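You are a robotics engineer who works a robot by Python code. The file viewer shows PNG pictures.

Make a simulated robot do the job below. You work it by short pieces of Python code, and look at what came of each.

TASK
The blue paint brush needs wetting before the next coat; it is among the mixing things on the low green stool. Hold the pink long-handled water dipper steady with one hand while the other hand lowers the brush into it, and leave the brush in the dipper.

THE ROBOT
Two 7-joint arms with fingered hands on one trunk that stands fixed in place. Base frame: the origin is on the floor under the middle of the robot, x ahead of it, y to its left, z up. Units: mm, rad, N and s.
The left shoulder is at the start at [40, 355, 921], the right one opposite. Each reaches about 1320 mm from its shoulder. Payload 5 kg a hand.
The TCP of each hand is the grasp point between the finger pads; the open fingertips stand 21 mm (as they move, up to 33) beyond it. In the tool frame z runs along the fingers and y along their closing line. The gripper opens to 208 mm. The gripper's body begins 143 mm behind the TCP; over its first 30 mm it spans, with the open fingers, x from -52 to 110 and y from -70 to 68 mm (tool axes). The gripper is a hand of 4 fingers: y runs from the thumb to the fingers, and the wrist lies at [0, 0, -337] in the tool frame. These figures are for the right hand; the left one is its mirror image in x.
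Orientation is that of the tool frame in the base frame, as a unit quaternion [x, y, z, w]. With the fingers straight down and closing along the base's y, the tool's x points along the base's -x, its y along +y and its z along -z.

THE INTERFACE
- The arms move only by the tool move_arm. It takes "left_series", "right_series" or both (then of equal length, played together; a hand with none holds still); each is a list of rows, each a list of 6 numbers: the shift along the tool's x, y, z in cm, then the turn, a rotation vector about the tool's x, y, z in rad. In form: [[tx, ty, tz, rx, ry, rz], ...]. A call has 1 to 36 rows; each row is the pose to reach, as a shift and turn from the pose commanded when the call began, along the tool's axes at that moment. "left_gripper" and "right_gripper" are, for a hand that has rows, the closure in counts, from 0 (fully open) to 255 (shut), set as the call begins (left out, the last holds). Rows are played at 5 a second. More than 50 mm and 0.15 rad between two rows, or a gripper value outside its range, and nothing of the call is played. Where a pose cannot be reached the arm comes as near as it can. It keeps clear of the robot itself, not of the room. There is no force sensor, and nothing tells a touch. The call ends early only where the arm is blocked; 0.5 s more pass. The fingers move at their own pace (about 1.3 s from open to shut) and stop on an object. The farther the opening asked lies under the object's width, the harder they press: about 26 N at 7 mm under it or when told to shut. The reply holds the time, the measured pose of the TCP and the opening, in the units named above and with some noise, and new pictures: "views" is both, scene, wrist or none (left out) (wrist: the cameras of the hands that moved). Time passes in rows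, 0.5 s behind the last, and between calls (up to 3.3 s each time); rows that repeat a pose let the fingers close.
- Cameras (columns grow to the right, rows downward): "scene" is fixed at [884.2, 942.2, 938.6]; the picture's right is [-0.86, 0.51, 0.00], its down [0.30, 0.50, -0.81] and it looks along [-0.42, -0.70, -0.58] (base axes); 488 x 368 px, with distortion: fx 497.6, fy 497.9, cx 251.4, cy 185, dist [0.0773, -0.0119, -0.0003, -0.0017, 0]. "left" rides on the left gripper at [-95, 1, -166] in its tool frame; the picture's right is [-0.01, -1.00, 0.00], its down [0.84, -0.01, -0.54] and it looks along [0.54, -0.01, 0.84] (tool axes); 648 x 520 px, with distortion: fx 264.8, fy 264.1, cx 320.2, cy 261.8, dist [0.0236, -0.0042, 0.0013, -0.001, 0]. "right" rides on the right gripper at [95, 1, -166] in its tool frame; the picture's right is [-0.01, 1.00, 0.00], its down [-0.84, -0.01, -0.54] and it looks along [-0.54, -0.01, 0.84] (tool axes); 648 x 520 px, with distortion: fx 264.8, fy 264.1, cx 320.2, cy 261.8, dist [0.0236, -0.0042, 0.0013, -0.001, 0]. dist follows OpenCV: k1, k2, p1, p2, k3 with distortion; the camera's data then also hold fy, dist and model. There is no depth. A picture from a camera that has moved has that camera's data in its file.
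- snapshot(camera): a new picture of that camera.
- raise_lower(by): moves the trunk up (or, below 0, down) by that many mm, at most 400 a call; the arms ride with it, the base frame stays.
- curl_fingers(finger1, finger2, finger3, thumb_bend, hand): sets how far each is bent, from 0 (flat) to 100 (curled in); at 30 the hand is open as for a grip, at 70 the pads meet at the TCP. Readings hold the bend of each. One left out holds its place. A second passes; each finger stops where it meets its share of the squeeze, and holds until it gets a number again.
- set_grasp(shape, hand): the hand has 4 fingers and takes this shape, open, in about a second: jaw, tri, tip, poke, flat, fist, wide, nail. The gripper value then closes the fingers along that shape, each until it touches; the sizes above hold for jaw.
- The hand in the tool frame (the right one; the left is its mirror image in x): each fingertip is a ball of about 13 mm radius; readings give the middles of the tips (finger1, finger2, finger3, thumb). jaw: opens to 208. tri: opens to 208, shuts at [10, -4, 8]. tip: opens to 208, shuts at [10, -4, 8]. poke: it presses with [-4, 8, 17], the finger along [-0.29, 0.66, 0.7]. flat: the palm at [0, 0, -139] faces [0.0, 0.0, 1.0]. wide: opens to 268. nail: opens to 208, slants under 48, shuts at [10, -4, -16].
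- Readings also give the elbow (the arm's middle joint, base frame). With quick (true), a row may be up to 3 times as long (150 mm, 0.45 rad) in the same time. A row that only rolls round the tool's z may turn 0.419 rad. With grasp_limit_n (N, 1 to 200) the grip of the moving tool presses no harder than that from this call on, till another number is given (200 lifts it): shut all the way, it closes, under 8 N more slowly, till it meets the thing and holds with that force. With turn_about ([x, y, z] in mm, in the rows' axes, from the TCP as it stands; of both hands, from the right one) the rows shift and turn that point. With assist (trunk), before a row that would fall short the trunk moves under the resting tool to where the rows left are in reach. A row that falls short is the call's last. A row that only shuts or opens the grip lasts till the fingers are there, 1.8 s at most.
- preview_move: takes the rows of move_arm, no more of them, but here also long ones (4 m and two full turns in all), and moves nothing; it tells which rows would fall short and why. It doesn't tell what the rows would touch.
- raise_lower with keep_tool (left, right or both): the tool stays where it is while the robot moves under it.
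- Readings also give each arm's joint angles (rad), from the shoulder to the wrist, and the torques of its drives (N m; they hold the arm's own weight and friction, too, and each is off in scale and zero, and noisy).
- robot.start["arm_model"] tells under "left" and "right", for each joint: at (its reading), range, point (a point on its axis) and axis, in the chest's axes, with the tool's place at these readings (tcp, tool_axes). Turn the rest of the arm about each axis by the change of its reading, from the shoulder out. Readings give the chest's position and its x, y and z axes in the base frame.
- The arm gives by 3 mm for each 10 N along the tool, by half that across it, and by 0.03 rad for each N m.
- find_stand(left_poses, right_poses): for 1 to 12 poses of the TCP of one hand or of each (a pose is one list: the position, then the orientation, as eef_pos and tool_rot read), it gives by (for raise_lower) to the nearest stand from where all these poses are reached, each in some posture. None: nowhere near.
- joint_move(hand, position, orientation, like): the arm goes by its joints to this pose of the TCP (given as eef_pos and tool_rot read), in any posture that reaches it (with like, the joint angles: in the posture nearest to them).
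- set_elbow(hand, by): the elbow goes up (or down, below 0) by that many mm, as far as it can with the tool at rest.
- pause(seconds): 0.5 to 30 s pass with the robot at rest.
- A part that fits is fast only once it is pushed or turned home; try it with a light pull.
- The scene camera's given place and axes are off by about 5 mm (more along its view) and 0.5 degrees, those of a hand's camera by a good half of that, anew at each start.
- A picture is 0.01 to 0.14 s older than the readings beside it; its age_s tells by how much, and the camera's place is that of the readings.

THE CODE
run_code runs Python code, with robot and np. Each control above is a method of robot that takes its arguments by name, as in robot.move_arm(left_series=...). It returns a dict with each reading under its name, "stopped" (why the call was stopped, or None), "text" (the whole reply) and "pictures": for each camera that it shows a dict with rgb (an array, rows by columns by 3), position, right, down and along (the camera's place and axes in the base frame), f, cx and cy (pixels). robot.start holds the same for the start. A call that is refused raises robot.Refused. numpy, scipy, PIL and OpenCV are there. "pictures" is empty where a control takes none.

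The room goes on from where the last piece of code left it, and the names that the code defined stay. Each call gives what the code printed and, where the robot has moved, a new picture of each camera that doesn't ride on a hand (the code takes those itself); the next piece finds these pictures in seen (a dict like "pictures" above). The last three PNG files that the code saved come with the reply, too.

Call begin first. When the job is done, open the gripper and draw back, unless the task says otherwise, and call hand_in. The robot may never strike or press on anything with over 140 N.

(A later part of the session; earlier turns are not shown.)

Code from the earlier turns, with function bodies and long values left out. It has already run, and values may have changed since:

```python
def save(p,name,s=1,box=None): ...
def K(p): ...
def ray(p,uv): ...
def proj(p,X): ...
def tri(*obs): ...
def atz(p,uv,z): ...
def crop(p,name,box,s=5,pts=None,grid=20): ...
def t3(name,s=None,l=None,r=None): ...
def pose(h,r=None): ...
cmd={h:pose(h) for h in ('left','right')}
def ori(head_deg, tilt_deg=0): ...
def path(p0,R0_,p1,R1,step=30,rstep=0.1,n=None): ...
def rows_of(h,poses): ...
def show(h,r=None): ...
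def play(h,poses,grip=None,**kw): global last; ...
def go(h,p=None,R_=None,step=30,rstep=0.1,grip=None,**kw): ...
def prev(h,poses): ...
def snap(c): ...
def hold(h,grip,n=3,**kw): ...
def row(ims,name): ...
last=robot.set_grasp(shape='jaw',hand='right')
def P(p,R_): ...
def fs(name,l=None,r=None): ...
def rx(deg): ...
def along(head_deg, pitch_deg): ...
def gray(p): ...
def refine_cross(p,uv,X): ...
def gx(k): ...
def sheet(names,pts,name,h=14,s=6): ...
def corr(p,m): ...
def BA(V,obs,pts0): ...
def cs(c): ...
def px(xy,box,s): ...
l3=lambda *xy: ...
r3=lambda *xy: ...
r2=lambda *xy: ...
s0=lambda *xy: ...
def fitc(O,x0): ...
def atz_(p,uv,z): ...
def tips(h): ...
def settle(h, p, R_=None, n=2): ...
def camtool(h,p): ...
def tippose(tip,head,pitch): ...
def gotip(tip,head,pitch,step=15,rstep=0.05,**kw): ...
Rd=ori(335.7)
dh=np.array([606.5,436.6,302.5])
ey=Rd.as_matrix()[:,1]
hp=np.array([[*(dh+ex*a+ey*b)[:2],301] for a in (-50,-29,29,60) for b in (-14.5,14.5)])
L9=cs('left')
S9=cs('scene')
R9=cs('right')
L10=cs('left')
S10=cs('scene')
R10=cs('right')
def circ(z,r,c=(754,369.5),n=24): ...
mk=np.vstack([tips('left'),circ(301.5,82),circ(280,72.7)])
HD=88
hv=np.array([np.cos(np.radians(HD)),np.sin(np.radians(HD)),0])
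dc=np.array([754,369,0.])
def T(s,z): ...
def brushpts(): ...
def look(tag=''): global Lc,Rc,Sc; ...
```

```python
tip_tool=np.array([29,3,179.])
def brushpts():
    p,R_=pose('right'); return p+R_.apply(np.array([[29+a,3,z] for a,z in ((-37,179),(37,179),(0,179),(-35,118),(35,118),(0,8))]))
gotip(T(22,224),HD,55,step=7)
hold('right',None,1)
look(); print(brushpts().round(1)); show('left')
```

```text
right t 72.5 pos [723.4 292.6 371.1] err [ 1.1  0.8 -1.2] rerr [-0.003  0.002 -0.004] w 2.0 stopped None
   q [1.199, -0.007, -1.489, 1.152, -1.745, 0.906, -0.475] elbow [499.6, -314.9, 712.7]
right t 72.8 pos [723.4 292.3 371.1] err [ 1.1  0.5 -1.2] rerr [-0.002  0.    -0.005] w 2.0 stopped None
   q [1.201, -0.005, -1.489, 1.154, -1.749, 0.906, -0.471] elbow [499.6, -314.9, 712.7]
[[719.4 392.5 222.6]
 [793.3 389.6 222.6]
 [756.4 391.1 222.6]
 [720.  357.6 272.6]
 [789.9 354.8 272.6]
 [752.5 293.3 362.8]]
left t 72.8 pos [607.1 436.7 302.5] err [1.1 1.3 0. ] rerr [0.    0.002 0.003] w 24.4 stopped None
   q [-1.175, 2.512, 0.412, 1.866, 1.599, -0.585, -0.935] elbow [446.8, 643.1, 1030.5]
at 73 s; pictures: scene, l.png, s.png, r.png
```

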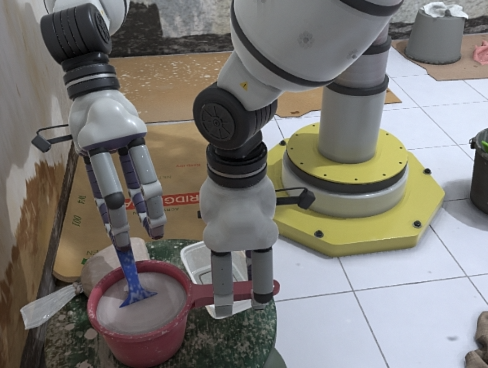

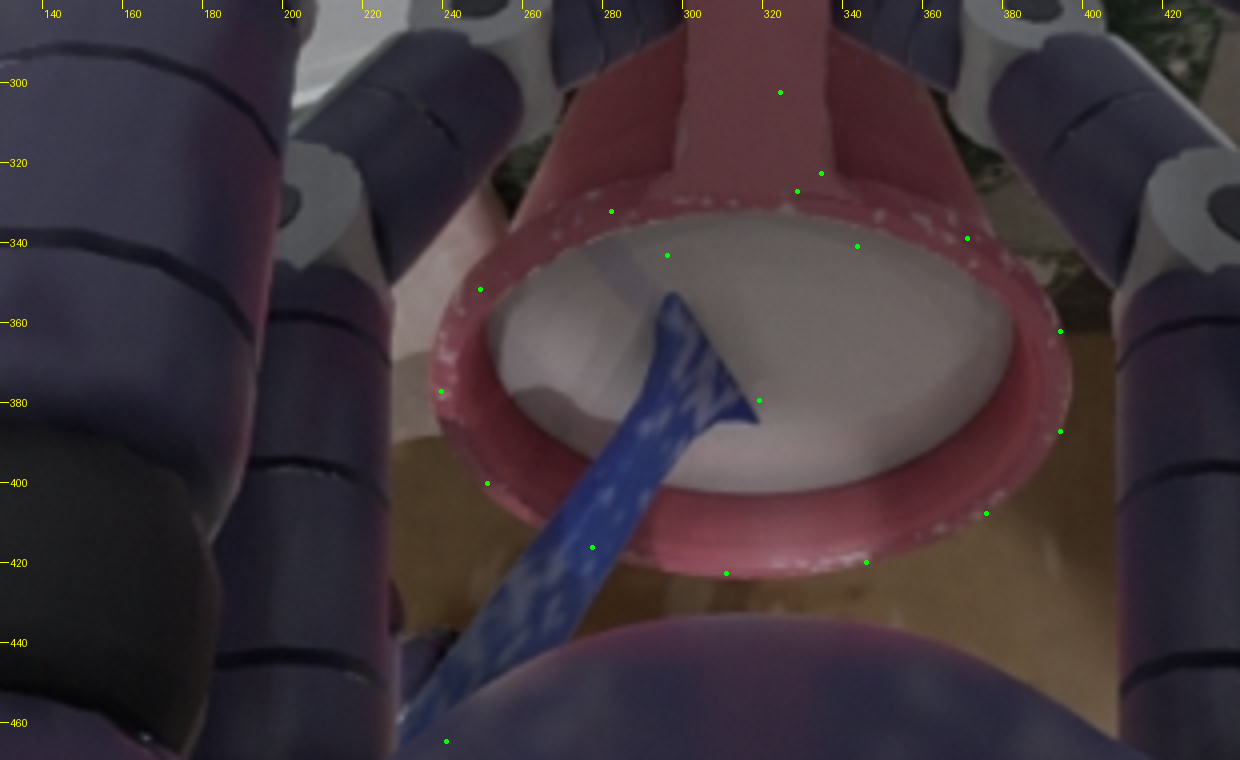

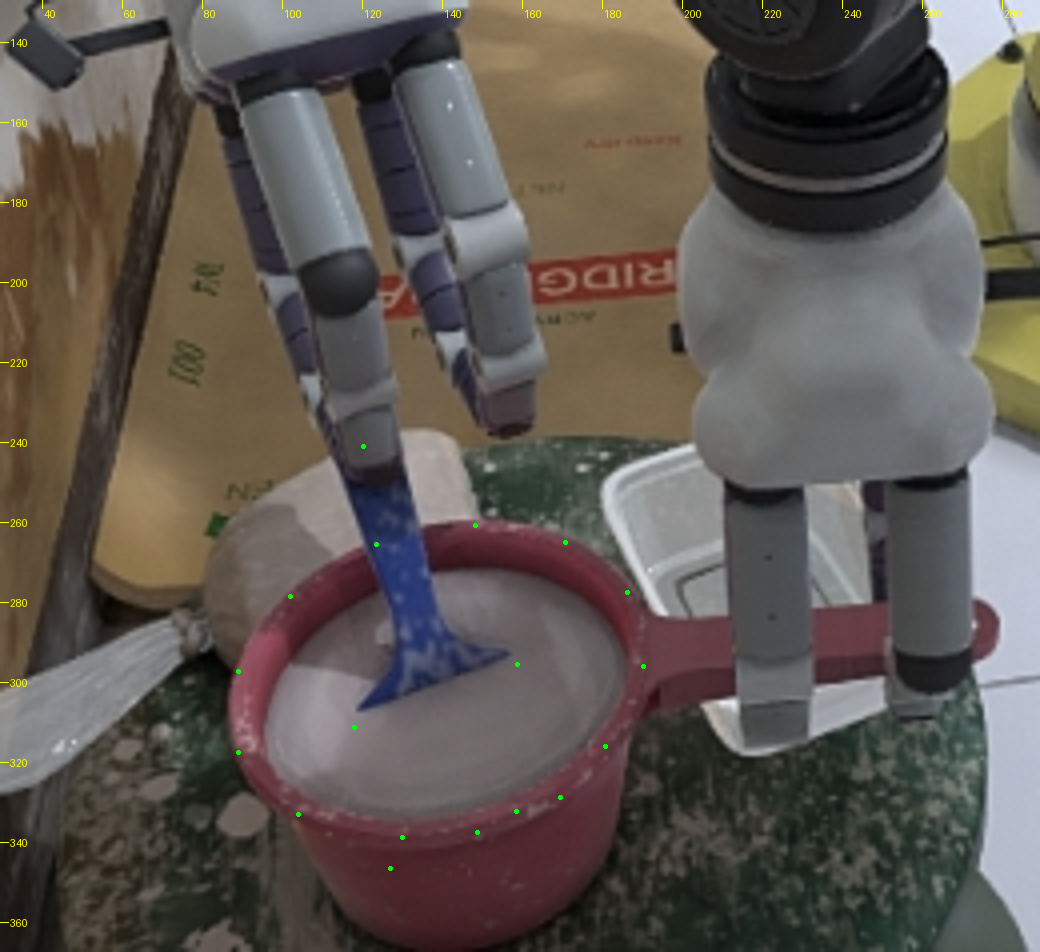

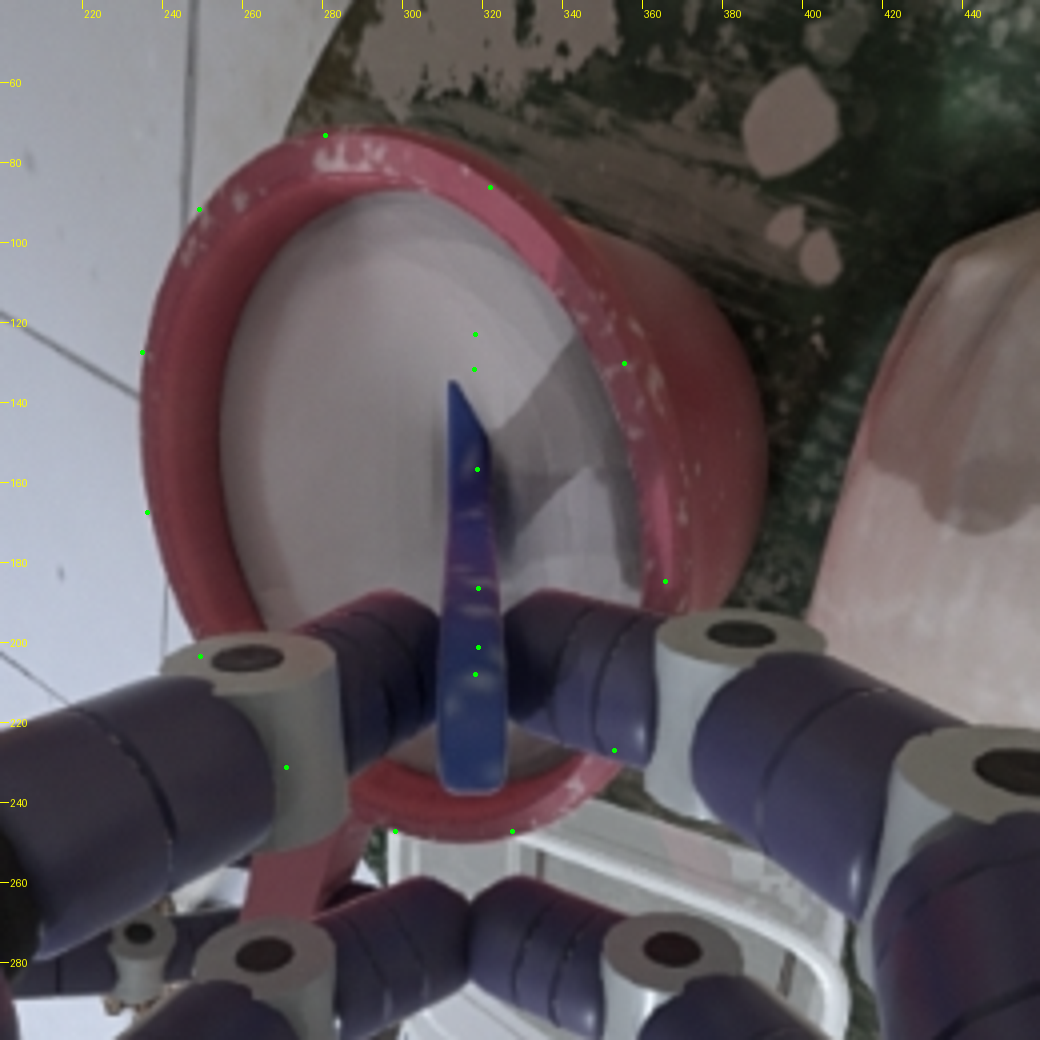

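```python
gotip(T(36,210),HD,45,step=3,rstep=0.02)
hold('right',None,2)
def look():
    global Lc,Sc,Rc
    Lc=cs('left');Sc=cs('scene');Rc=cs('right')
    mk=np.vstack([brushpts(),circ(301.5,82,n=12)])
    crop(Lc,'l.png',(130,280,440,470),3,pts=mk)
    crop(Sc,'s.png',(30,130,290,368),4,pts=mk)
    crop(Rc,'r.png',(200,40,520,300),4,pts=mk)
look(); print(brushpts().round(1)); print(last['right_fingertips']); show('left')
```

```text
right t 75.1 pos [722.1 281.2 338.1] err [ 0.2 -0.4 -0.6] rerr [ 0.005 -0.002  0.002] w 2.0 stopped None
   q [1.073, 0.07, -1.422, 1.164, -1.67, 0.754, -0.677] elbow [472.7, -351.8, 661.1]
right t 75.5 pos [721.9 281.  337.6] err [-0.  -0.6 -1.1] rerr [ 0.003 -0.002  0.002] w 2.0 stopped None
   q [1.073, 0.07, -1.424, 1.164, -1.672, 0.754, -0.674] elbow [472.7, -351.8, 661.1]
[[718.2 406.  209.3]
 [792.2 403.6 209.4]
 [755.2 404.8 209.3]
 [718.7 362.7 252.3]
 [788.7 360.4 252.4]
 [751.  283.6 329.9]]
[[28.9, 16.8, 7.7], [-29.3, 9.1, 7.0], [-29.9, -10.6, 6.4], [28.5, -12.9, 7.6]]
left t 75.5 pos [607.1 436.7 302.5] err [1.1 1.3 0. ] rerr [0.    0.002 0.003] w 24.4 stopped None
   q [-1.175, 2.512, 0.412, 1.866, 1.599, -0.585, -0.935] elbow [446.8, 643.1, 1030.5]
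at 76 s; pictures: scene, l.png, s.png, r.png
```

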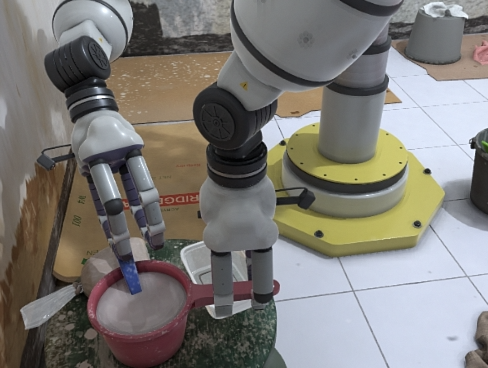

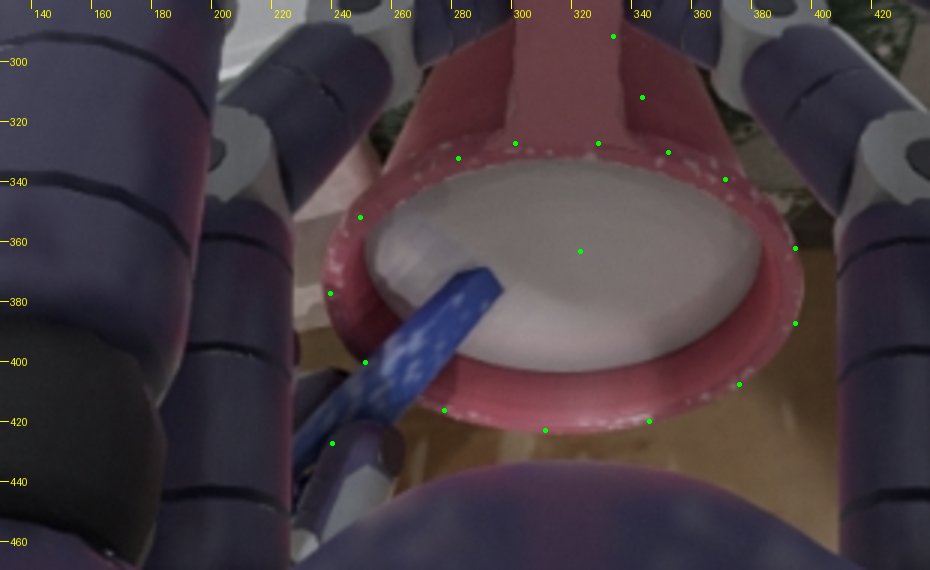

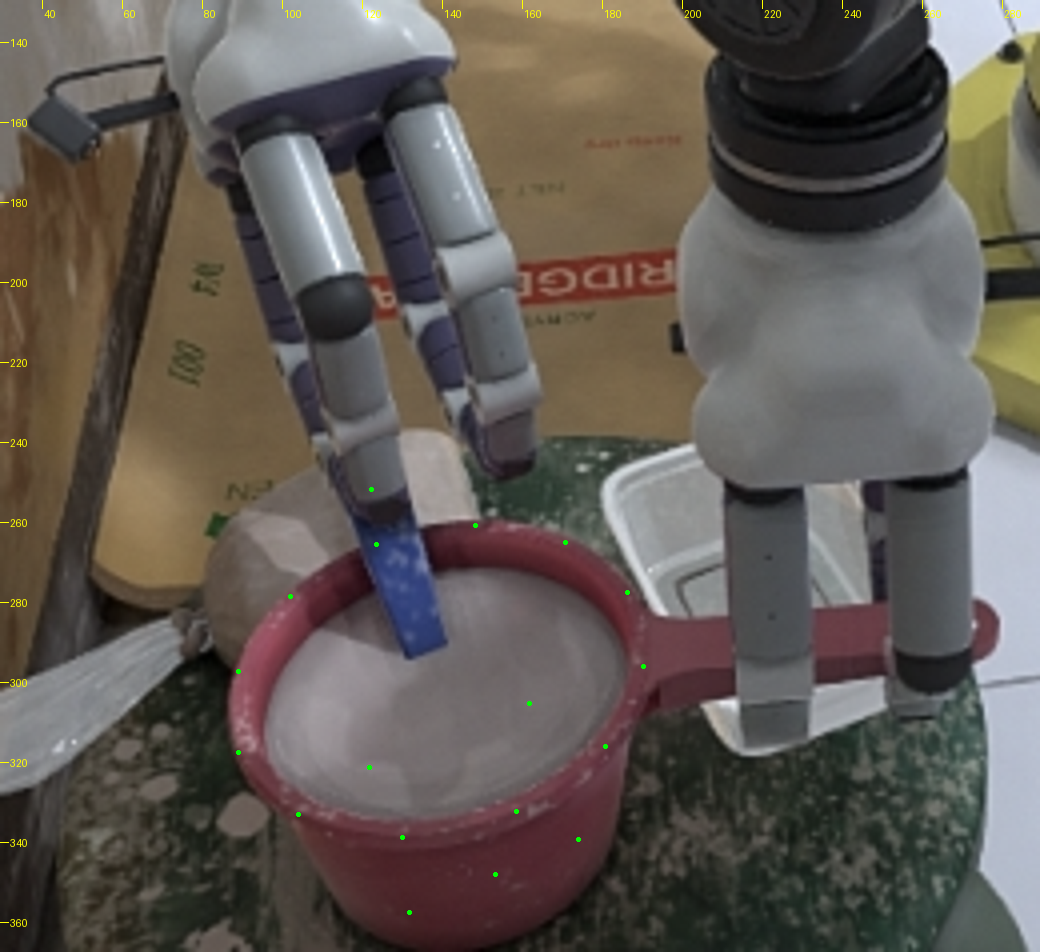

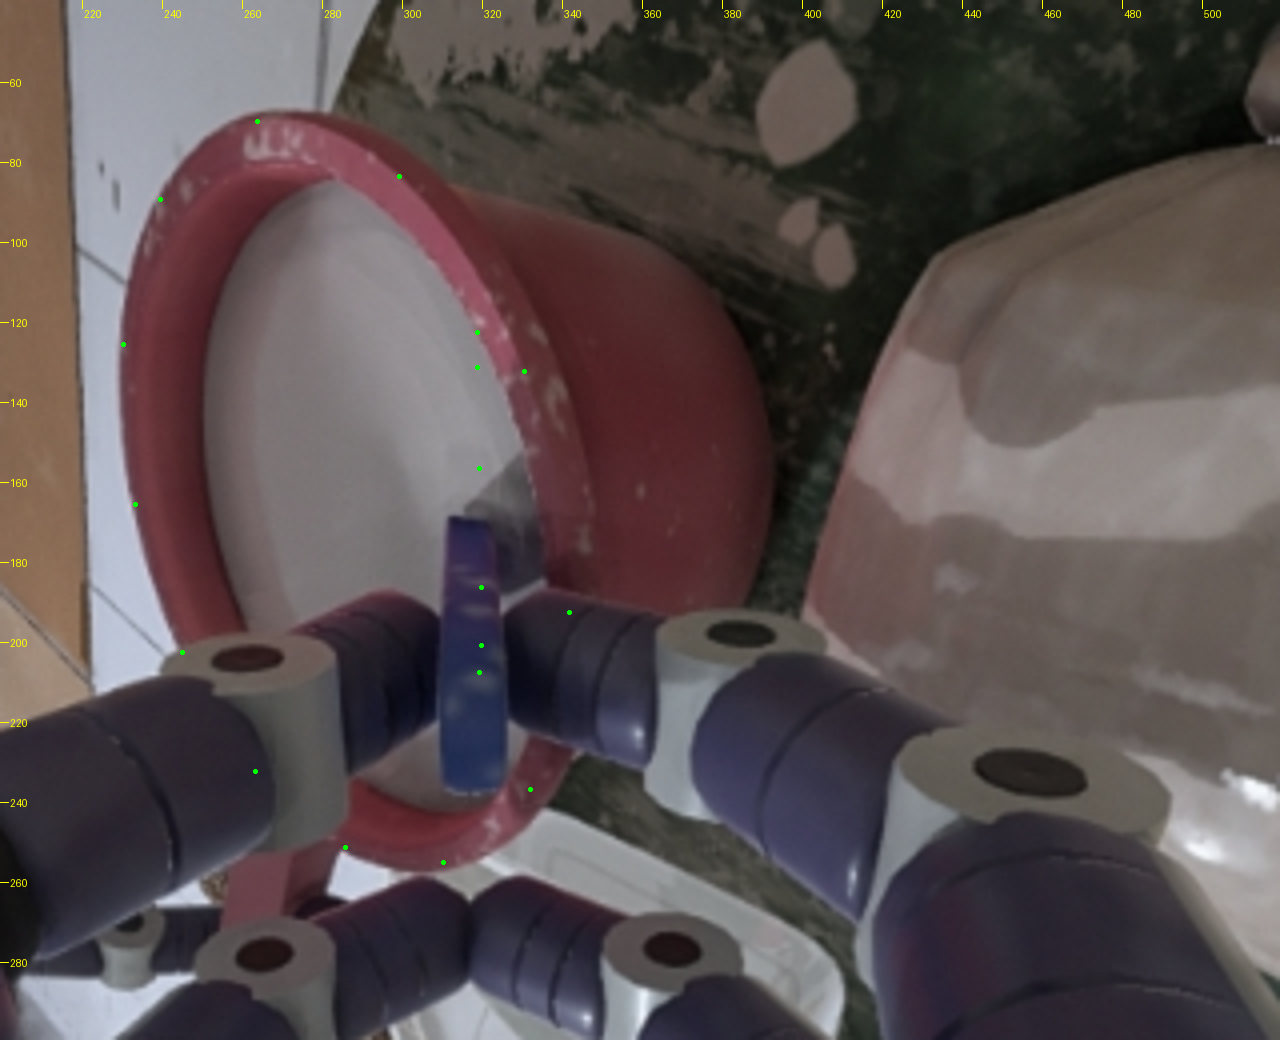

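```python
gotip(T(36.5,207.5),HD,42.6,step=1.5,rstep=0.01)
hold('right',None,2)
look(); print(brushpts().round(1)); print(last['right_fingertips']); show('left')
crop(Rc,'r.png',(270,120,400,250),8)
```

```text
right t 77.0 pos [723.3 277.7 330. ] err [ 1.5  0.9 -0.9] rerr [-0.002 -0.    -0.004] w 2.0 stopped None
   q [1.045, 0.082, -1.405, 1.159, -1.646, 0.726, -0.726] elbow [463.9, -358.5, 649.1]
right t 77.4 pos [723.2 277.7 329.9] err [ 1.4  0.9 -1. ] rerr [-0.002 -0.    -0.004] w 2.0 stopped None
   q [1.045, 0.082, -1.405, 1.161, -1.648, 0.726, -0.726] elbow [463.9, -358.5, 649.1]
[[720.3 407.4 206.3]
 [794.3 404.5 206.3]
 [757.3 405.9 206.3]
 [720.6 362.5 247.6]
 [790.5 359.8 247.7]
 [752.3 280.4 322.3]]
[[28.9, 16.8, 7.7], [-29.3, 9.1, 7.0], [-29.9, -10.6, 6.4], [28.5, -12.9, 7.6]]
left t 77.4 pos [607.1 436.7 302.5] err [1.1 1.3 0. ] rerr [0.    0.002 0.003] w 24.4 stopped None
   q [-1.175, 2.512, 0.412, 1.866, 1.599, -0.585, -0.935] elbow [446.8, 643.1, 1030.5]
at 77 s; pictures: scene, l.png, s.png, r.png
```

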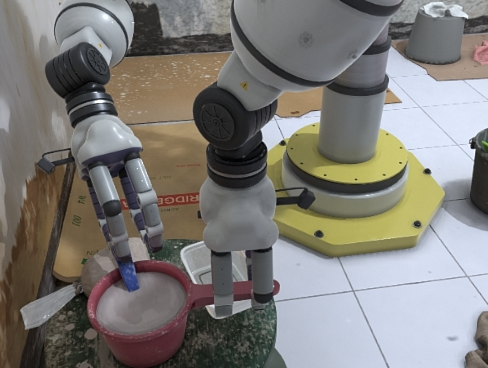

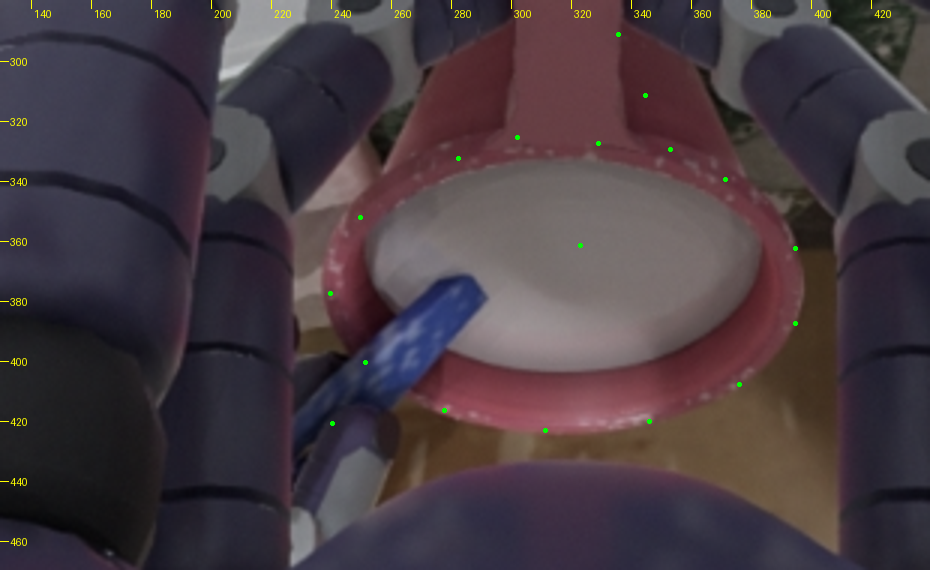

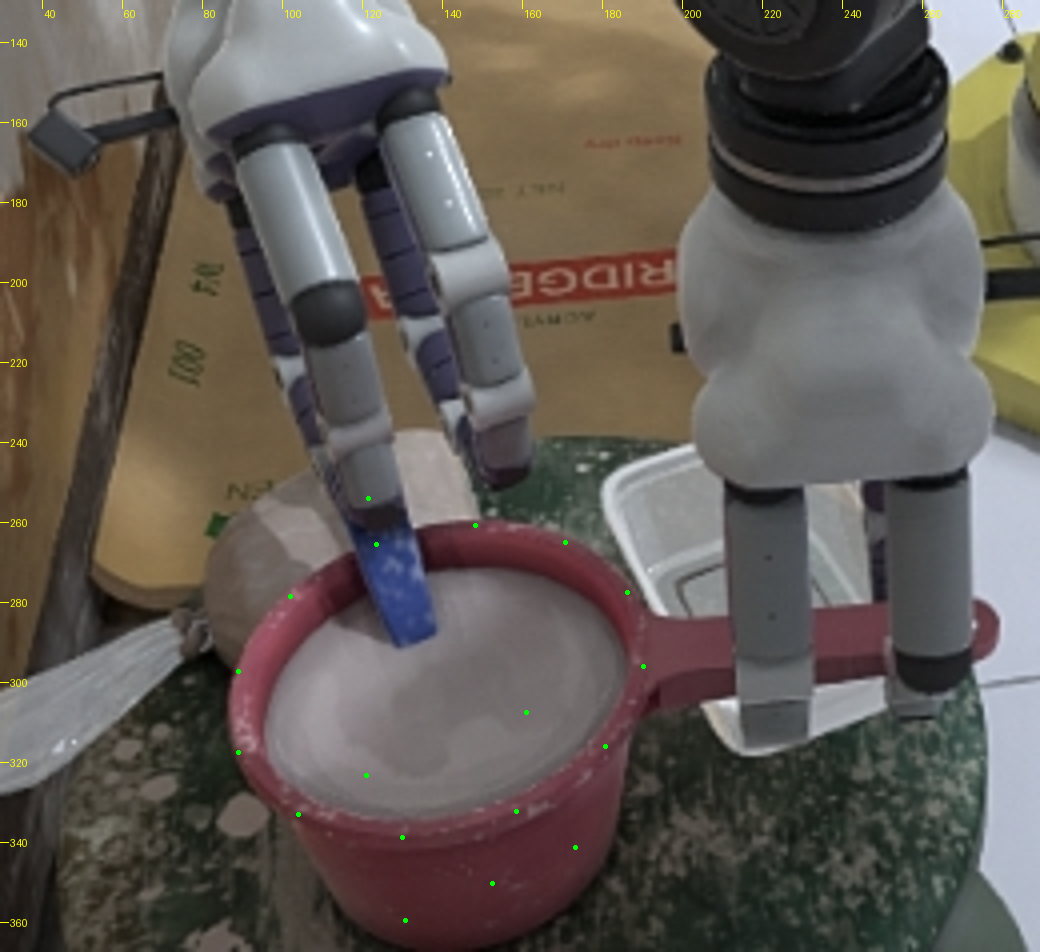

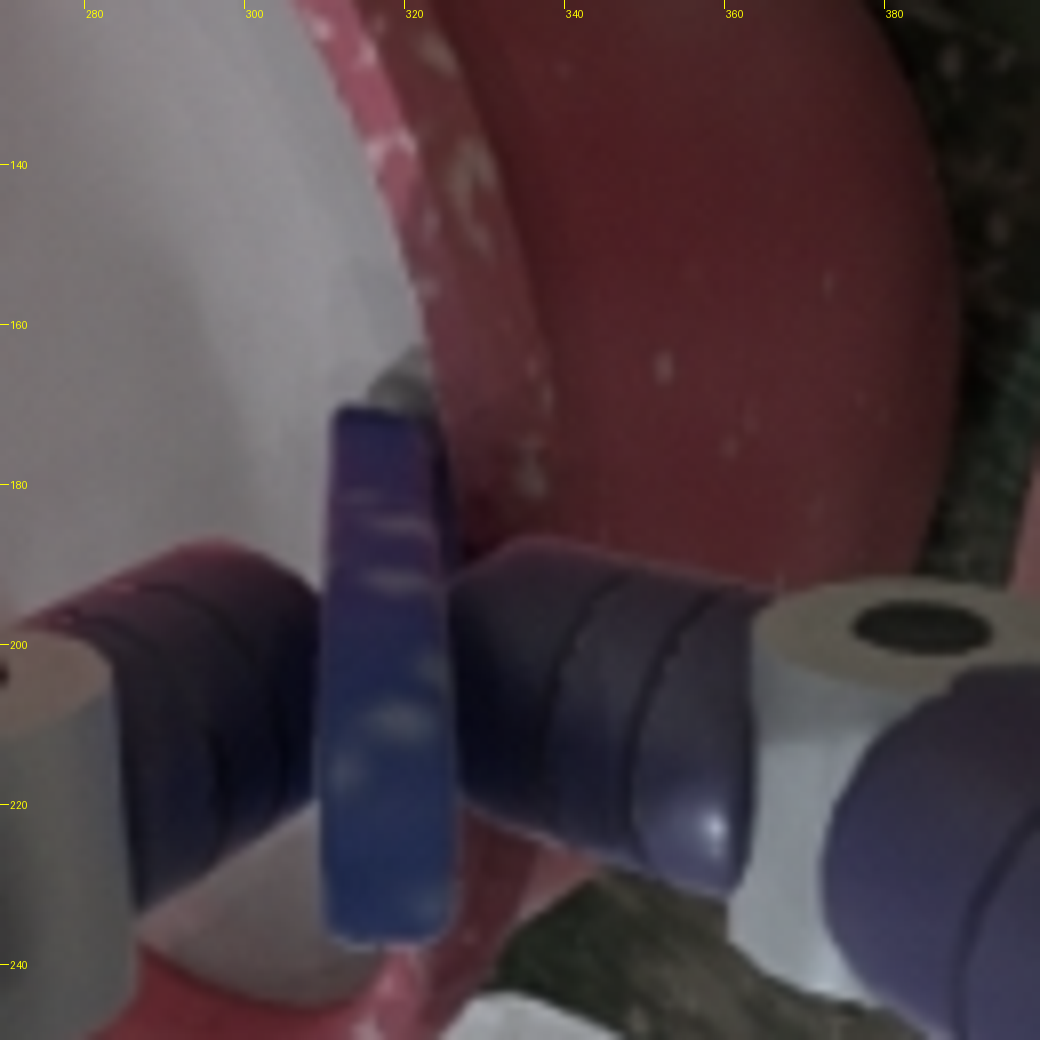

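```python
hold('right',238,3)
hold('right',220,6)
look(); print(last['right_fingertips']); show('left')
crop(Rc,'r.png',(250,100,420,270),6)
```

```text
right t 78.8 pos [723.2 277.7 329.8] err [ 1.4  0.9 -1.1] rerr [-0.002 -0.    -0.004] w 14.7 stopped None
   q [1.045, 0.082, -1.405, 1.159, -1.648, 0.728, -0.724] elbow [463.9, -358.5, 649.1]
right t 80.4 pos [723.2 277.7 329.8] err [ 1.4  0.9 -1.1] rerr [-0.002 -0.    -0.004] w 28.3 stopped None
   q [1.045, 0.082, -1.405, 1.159, -1.648, 0.728, -0.724] elbow [463.9, -358.5, 649.1]
[[29.0, 29.2, 8.5], [-28.2, 26.7, 7.8], [-28.7, -26.5, 8.1], [29.3, -26.8, 9.3]]
left t 80.4 pos [607.  436.1 301.3] err [ 1.   0.7 -1.2] rerr [-0.002 -0.002  0.001] w 25.5 stopped None
   q [-1.175, 2.512, 0.41, 1.868, 1.592, -0.581, -0.929] elbow [446.8, 643.1, 1030.5]
at 80 s; pictures: scene, l.png, s.png, r.png
```

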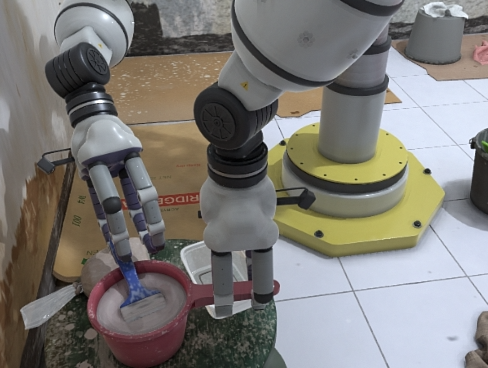

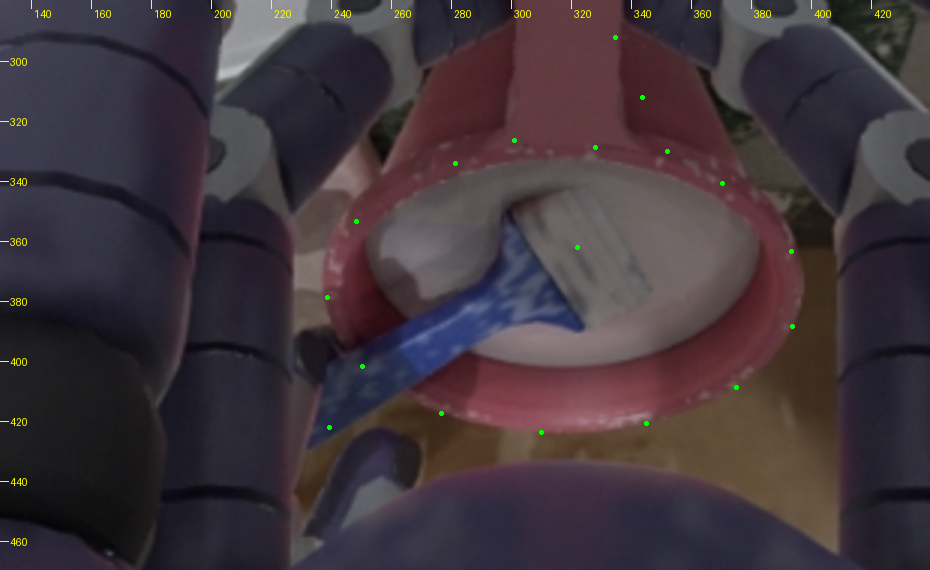

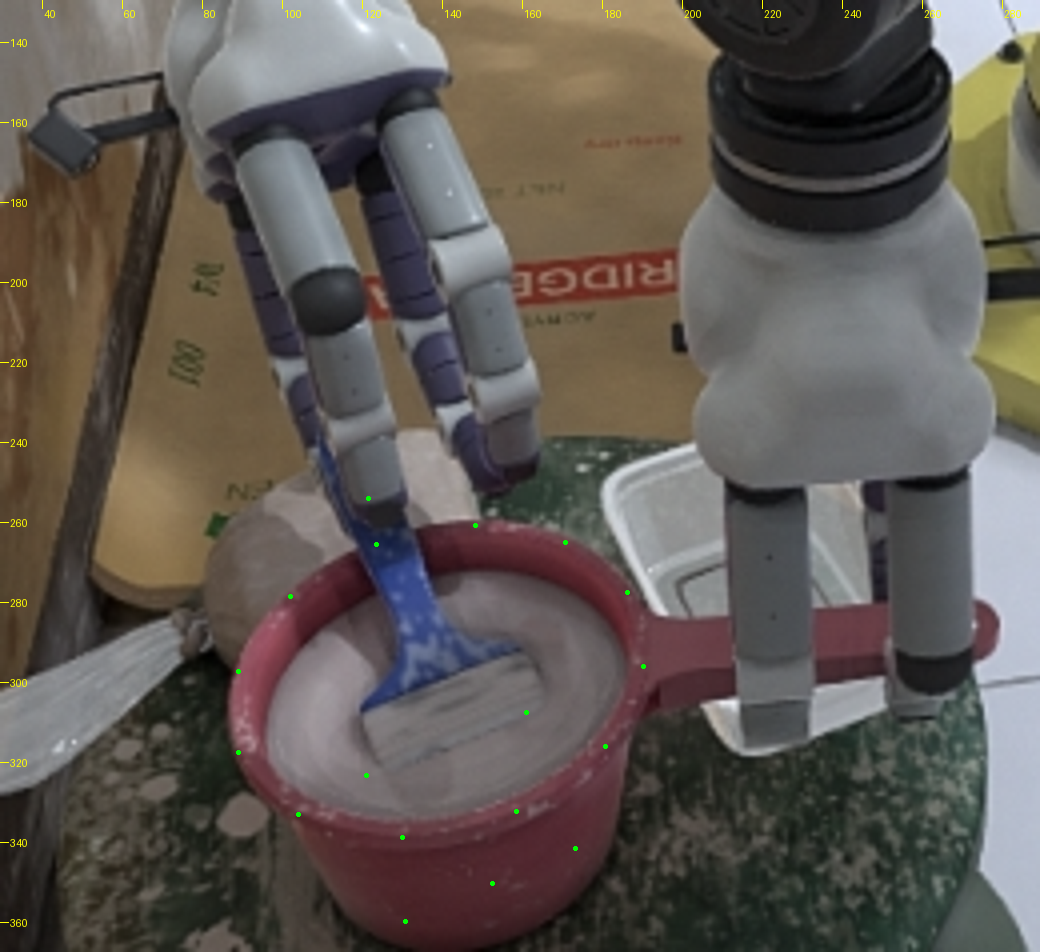

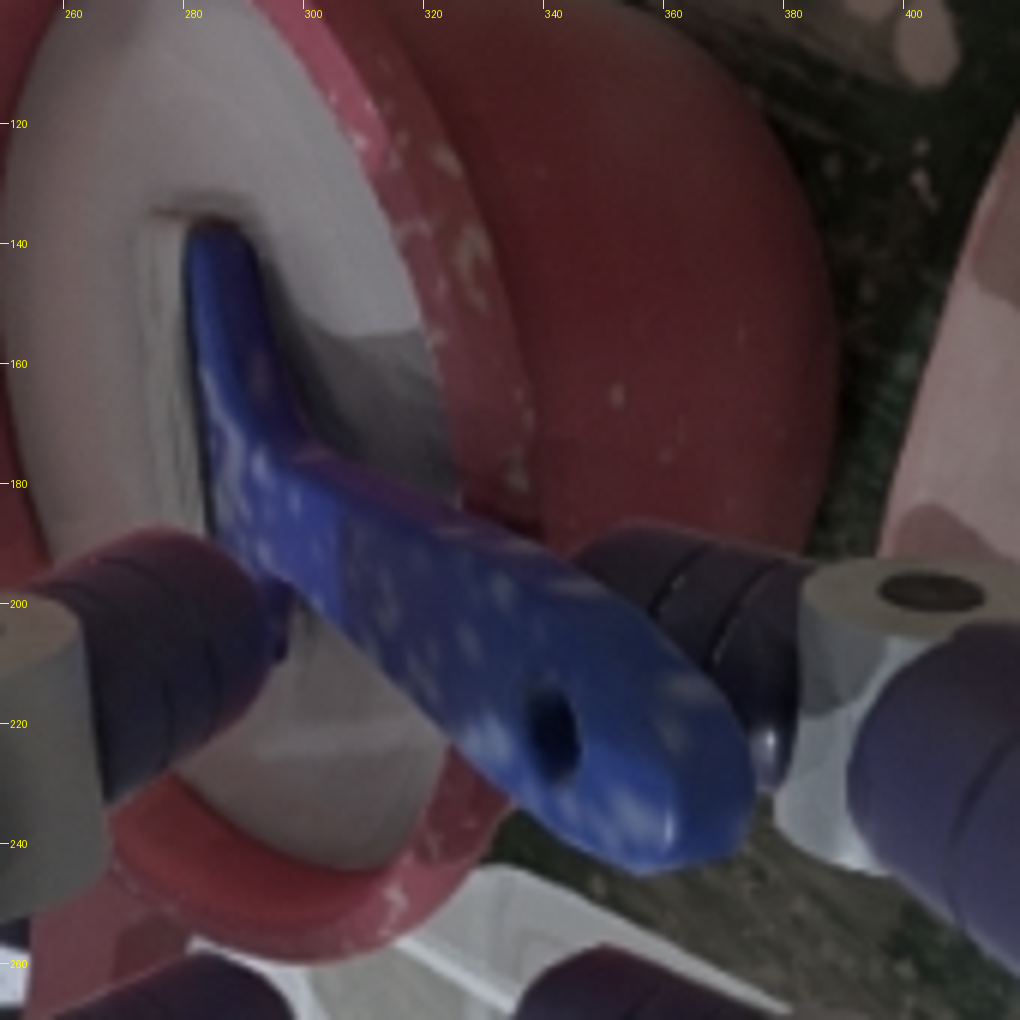

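```python
La,Sa,Ra=Lc,Sc,Rc
last=robot.pause(seconds=2)
Lc=cs('left');Sc=cs('scene');Rc=cs('right')
crop(Lc,'l.png',(215,310,410,440),6,grid=10)
crop(Sc,'s.png',(80,220,200,345),8,grid=10)
crop(Rc,'r.png',(250,100,420,270),6,grid=10)
print(tips('right').round(1))
```

```text
[[751.6 263.  302.6]
 [694.5 266.4 304.9]
 [695.5 302.7 343.8]
 [753.5 301.5 343.2]]
at 82 s; pictures: scene, l.png, s.png, r.png
```

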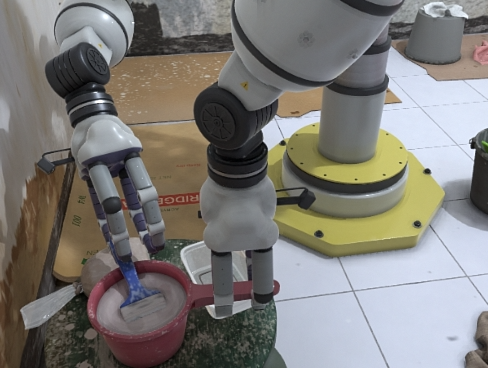

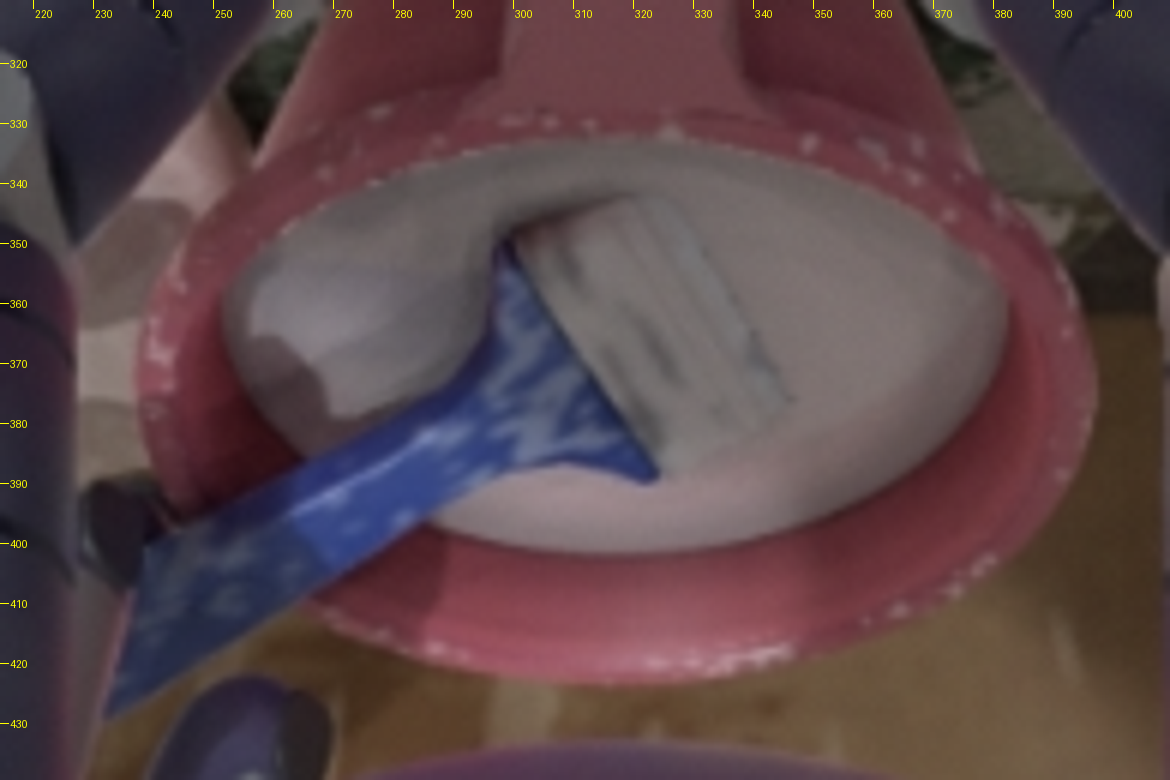

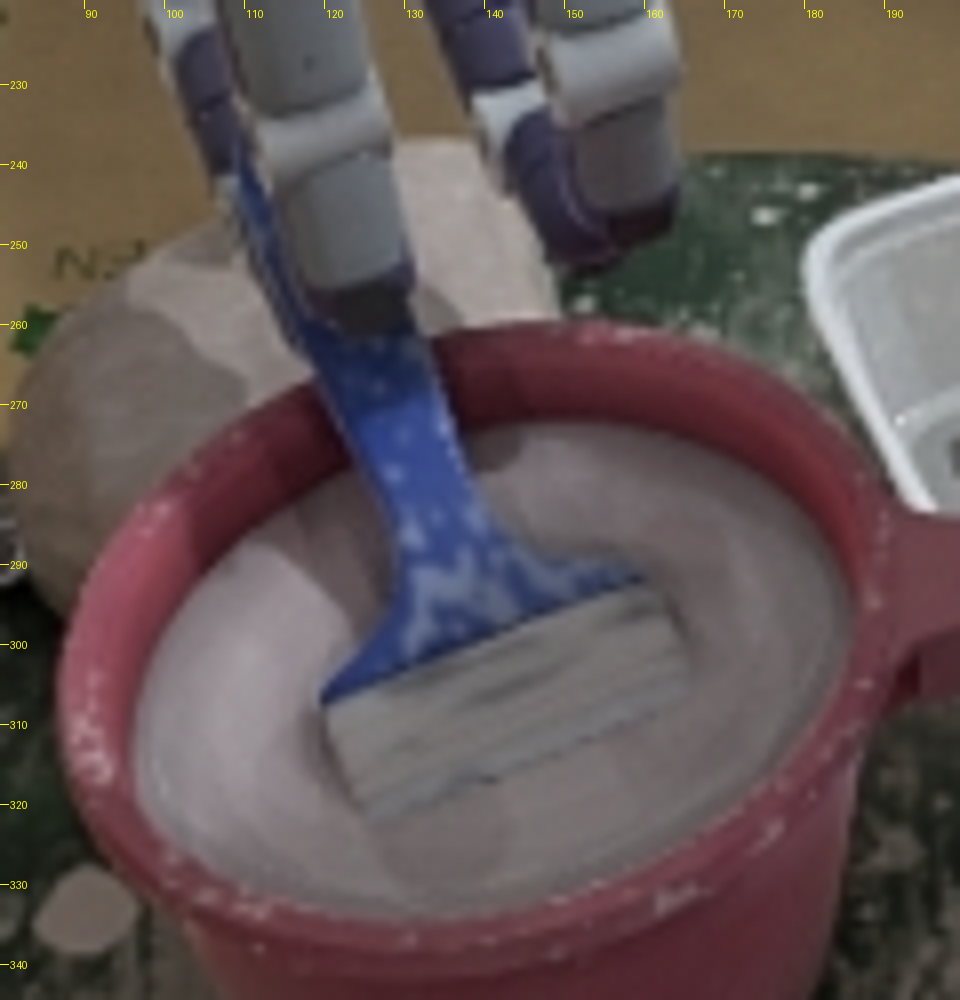

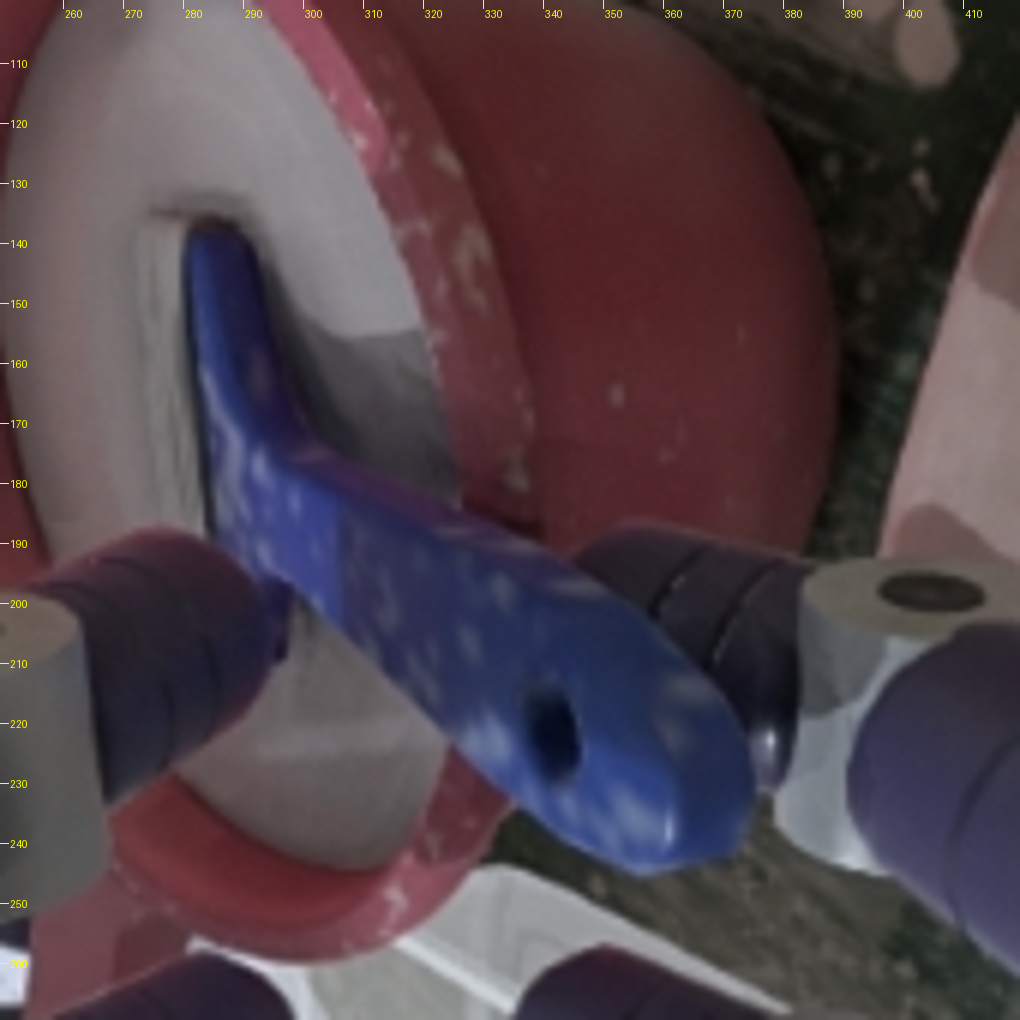

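```python
lf=lambda *xy:(Lc,px(xy,(215,310),6)); sf=lambda *xy:(Sc,px(xy,(80,220),8)); rf=lambda *xy:(Rc,px(xy,(250,100),6))
A_,ea=tri(lf(658,478),sf(322,703),rf(190,232)); B_,eb=tri(lf(510,238),sf(648,580))
print(A_,ea,B_,eb)
mid=(A_+B_)/2
o,d=ray(*rf(553,732))
ts=np.linspace(100,260,1601); pp=o+ts[:,None]*d; k=np.argmin(abs(np.linalg.norm(pp-mid,axis=1)-118.7)); H=pp[k]
u=(mid-H)/np.linalg.norm(mid-H)
print('hole',H,'dir',u,'pitch',np.degrees(np.arcsin(-u[2])))
n=np.cross(np.cross(u,[0,0,1]),u);n/=np.linalg.norm(n)
print('tip mid',mid+u*62-n*5.5)
print('lower ball to lower face',(H-n*10.5-tips('right')[0])@n-13,' rim to lower face',(H-n*10.5-np.array([751,292,301.5]))@n)
print('waterline',tri(lf(795,402),sf(370,822)),tri(lf(660,195),sf(688,690)))
```

```text
[787.8 363.5 288.6] [1.1 0.4 1.6] [717.4 363.8 284.4] [1.4 0.8]
hole [752.1999 252.7411 328.8055] dir [ 0.0034  0.9343 -0.3564] pitch 20.878915667087774
tip mid [752.8019 419.6183 259.2647]
lower ball to lower face -2.6596969255432157  rim to lower face 1.0224997824895137
waterline (array([787.4, 391.4, 280.4]), array([1.2, 0.9])) (array([720.6, 391.7, 281. ]), array([0.3, 0.2]))
at 82 s; pictures: none, as the robot has not moved
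```

```python
hold('right',205,3)
go('right',cmd['right'][0]-hv*12,step=4)
hold('right',None,3)
Lc=cs('left');Sc=cs('scene');Rc=cs('right')
crop(Rc,'r0.png',(250,100,420,270),4,grid=10)
back=-hv*np.cos(np.radians(18))+np.array([0,0,np.sin(np.radians(18))])
go('right',cmd['right'][0]+back*45,step=7)
Sc=cs('scene');Rc=cs('right')
crop(Rc,'r.png',(250,100,420,270),4,grid=10)
crop(Sc,'s.png',(60,200,220,368),5,grid=10)
```

```text
right t 83.4 pos [723.2 277.7 329.8] err [ 1.4  0.9 -1.1] rerr [-0.002 -0.    -0.004] w 41.2 stopped None
   q [1.045, 0.082, -1.405, 1.159, -1.648, 0.728, -0.724] elbow [463.9, -358.5, 649.1]
right t 84.3 pos [721.1 266.6 330.2] err [-0.2  1.8 -0.7] rerr [-0.002 -0.001 -0.007] w 41.2 stopped None
   q [1.044, 0.106, -1.407, 1.187, -1.651, 0.726, -0.719] elbow [464.1, -372.4, 645.2]
right t 85.0 pos [721.1 266.7 330.1] err [-0.2  1.9 -0.8] rerr [-0.002 -0.    -0.004] w 41.2 stopped None
   q [1.042, 0.106, -1.405, 1.185, -1.648, 0.728, -0.723] elbow [464.1, -372.4, 645.2]
right t 86.9 pos [719.6 221.6 343.9] err [-0.3 -0.5 -0.9] rerr [-0.002 -0.    -0.004] w 41.2 stopped None
   q [1.047, 0.197, -1.398, 1.288, -1.648, 0.74, -0.702] elbow [459.0, -419.1, 648.9]
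at 87 s; pictures: scene, r0.png, r.png, s.png
```

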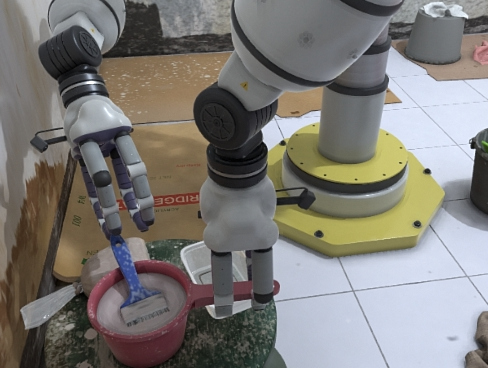

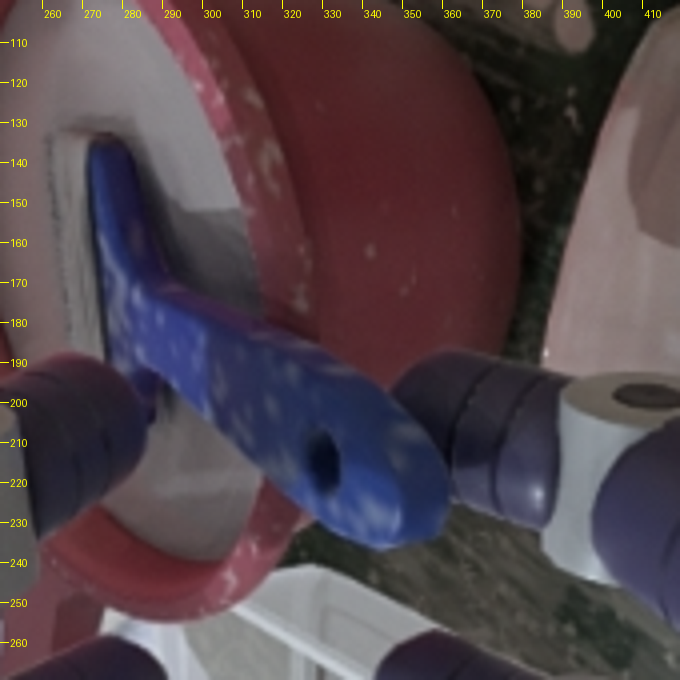

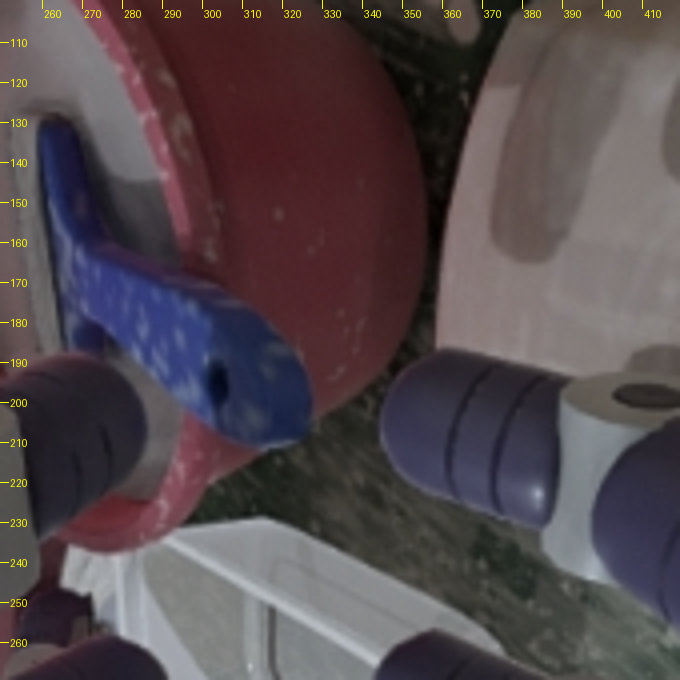

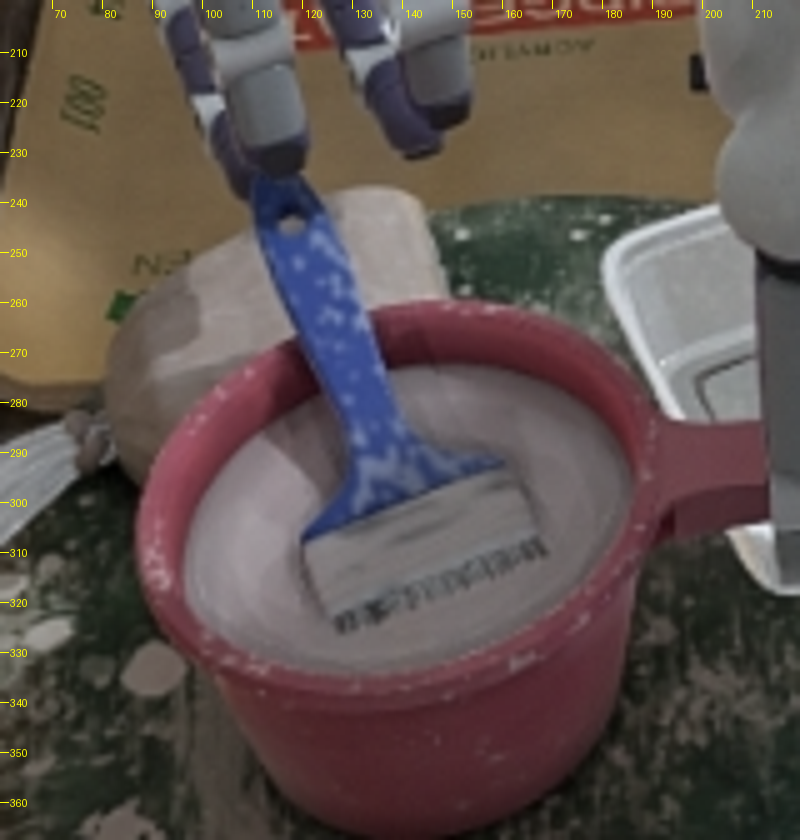

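```python
go('right',cmd['right'][0]+back*55,step=12)
go('right',cmd['right'][0]+[-20,-40,70],step=20)
S_a=cs('scene')
last=robot.pause(seconds=5)
Lc=cs('left');Sc=cs('scene');Rc=cs('right')
crop(Lc,'l.png',(215,310,410,440),6,grid=10)
crop(Sc,'s.png',(80,220,200,345),8,grid=10)
crop(Rc,'r.png',(200,60,400,260),5,grid=10)
```

```text
right t 88.3 pos [719.3 170.6 362.6] err [1.3 0.8 0.8] rerr [-0.002 -0.002 -0.005] w 41.2 stopped None
   q [1.052, 0.298, -1.382, 1.389, -1.632, 0.763, -0.698] elbow [458.1, -467.9, 658.9]
right t 89.8 pos [699.5 130.7 432.6] err [1.5 0.9 0.8] rerr [-0.002 -0.002 -0.005] w 41.2 stopped None
   q [1.103, 0.412, -1.363, 1.581, -1.649, 0.81, -0.579] elbow [454.6, -524.1, 688.0]
at 95 s; pictures: scene, l.png, s.png, r.png
```

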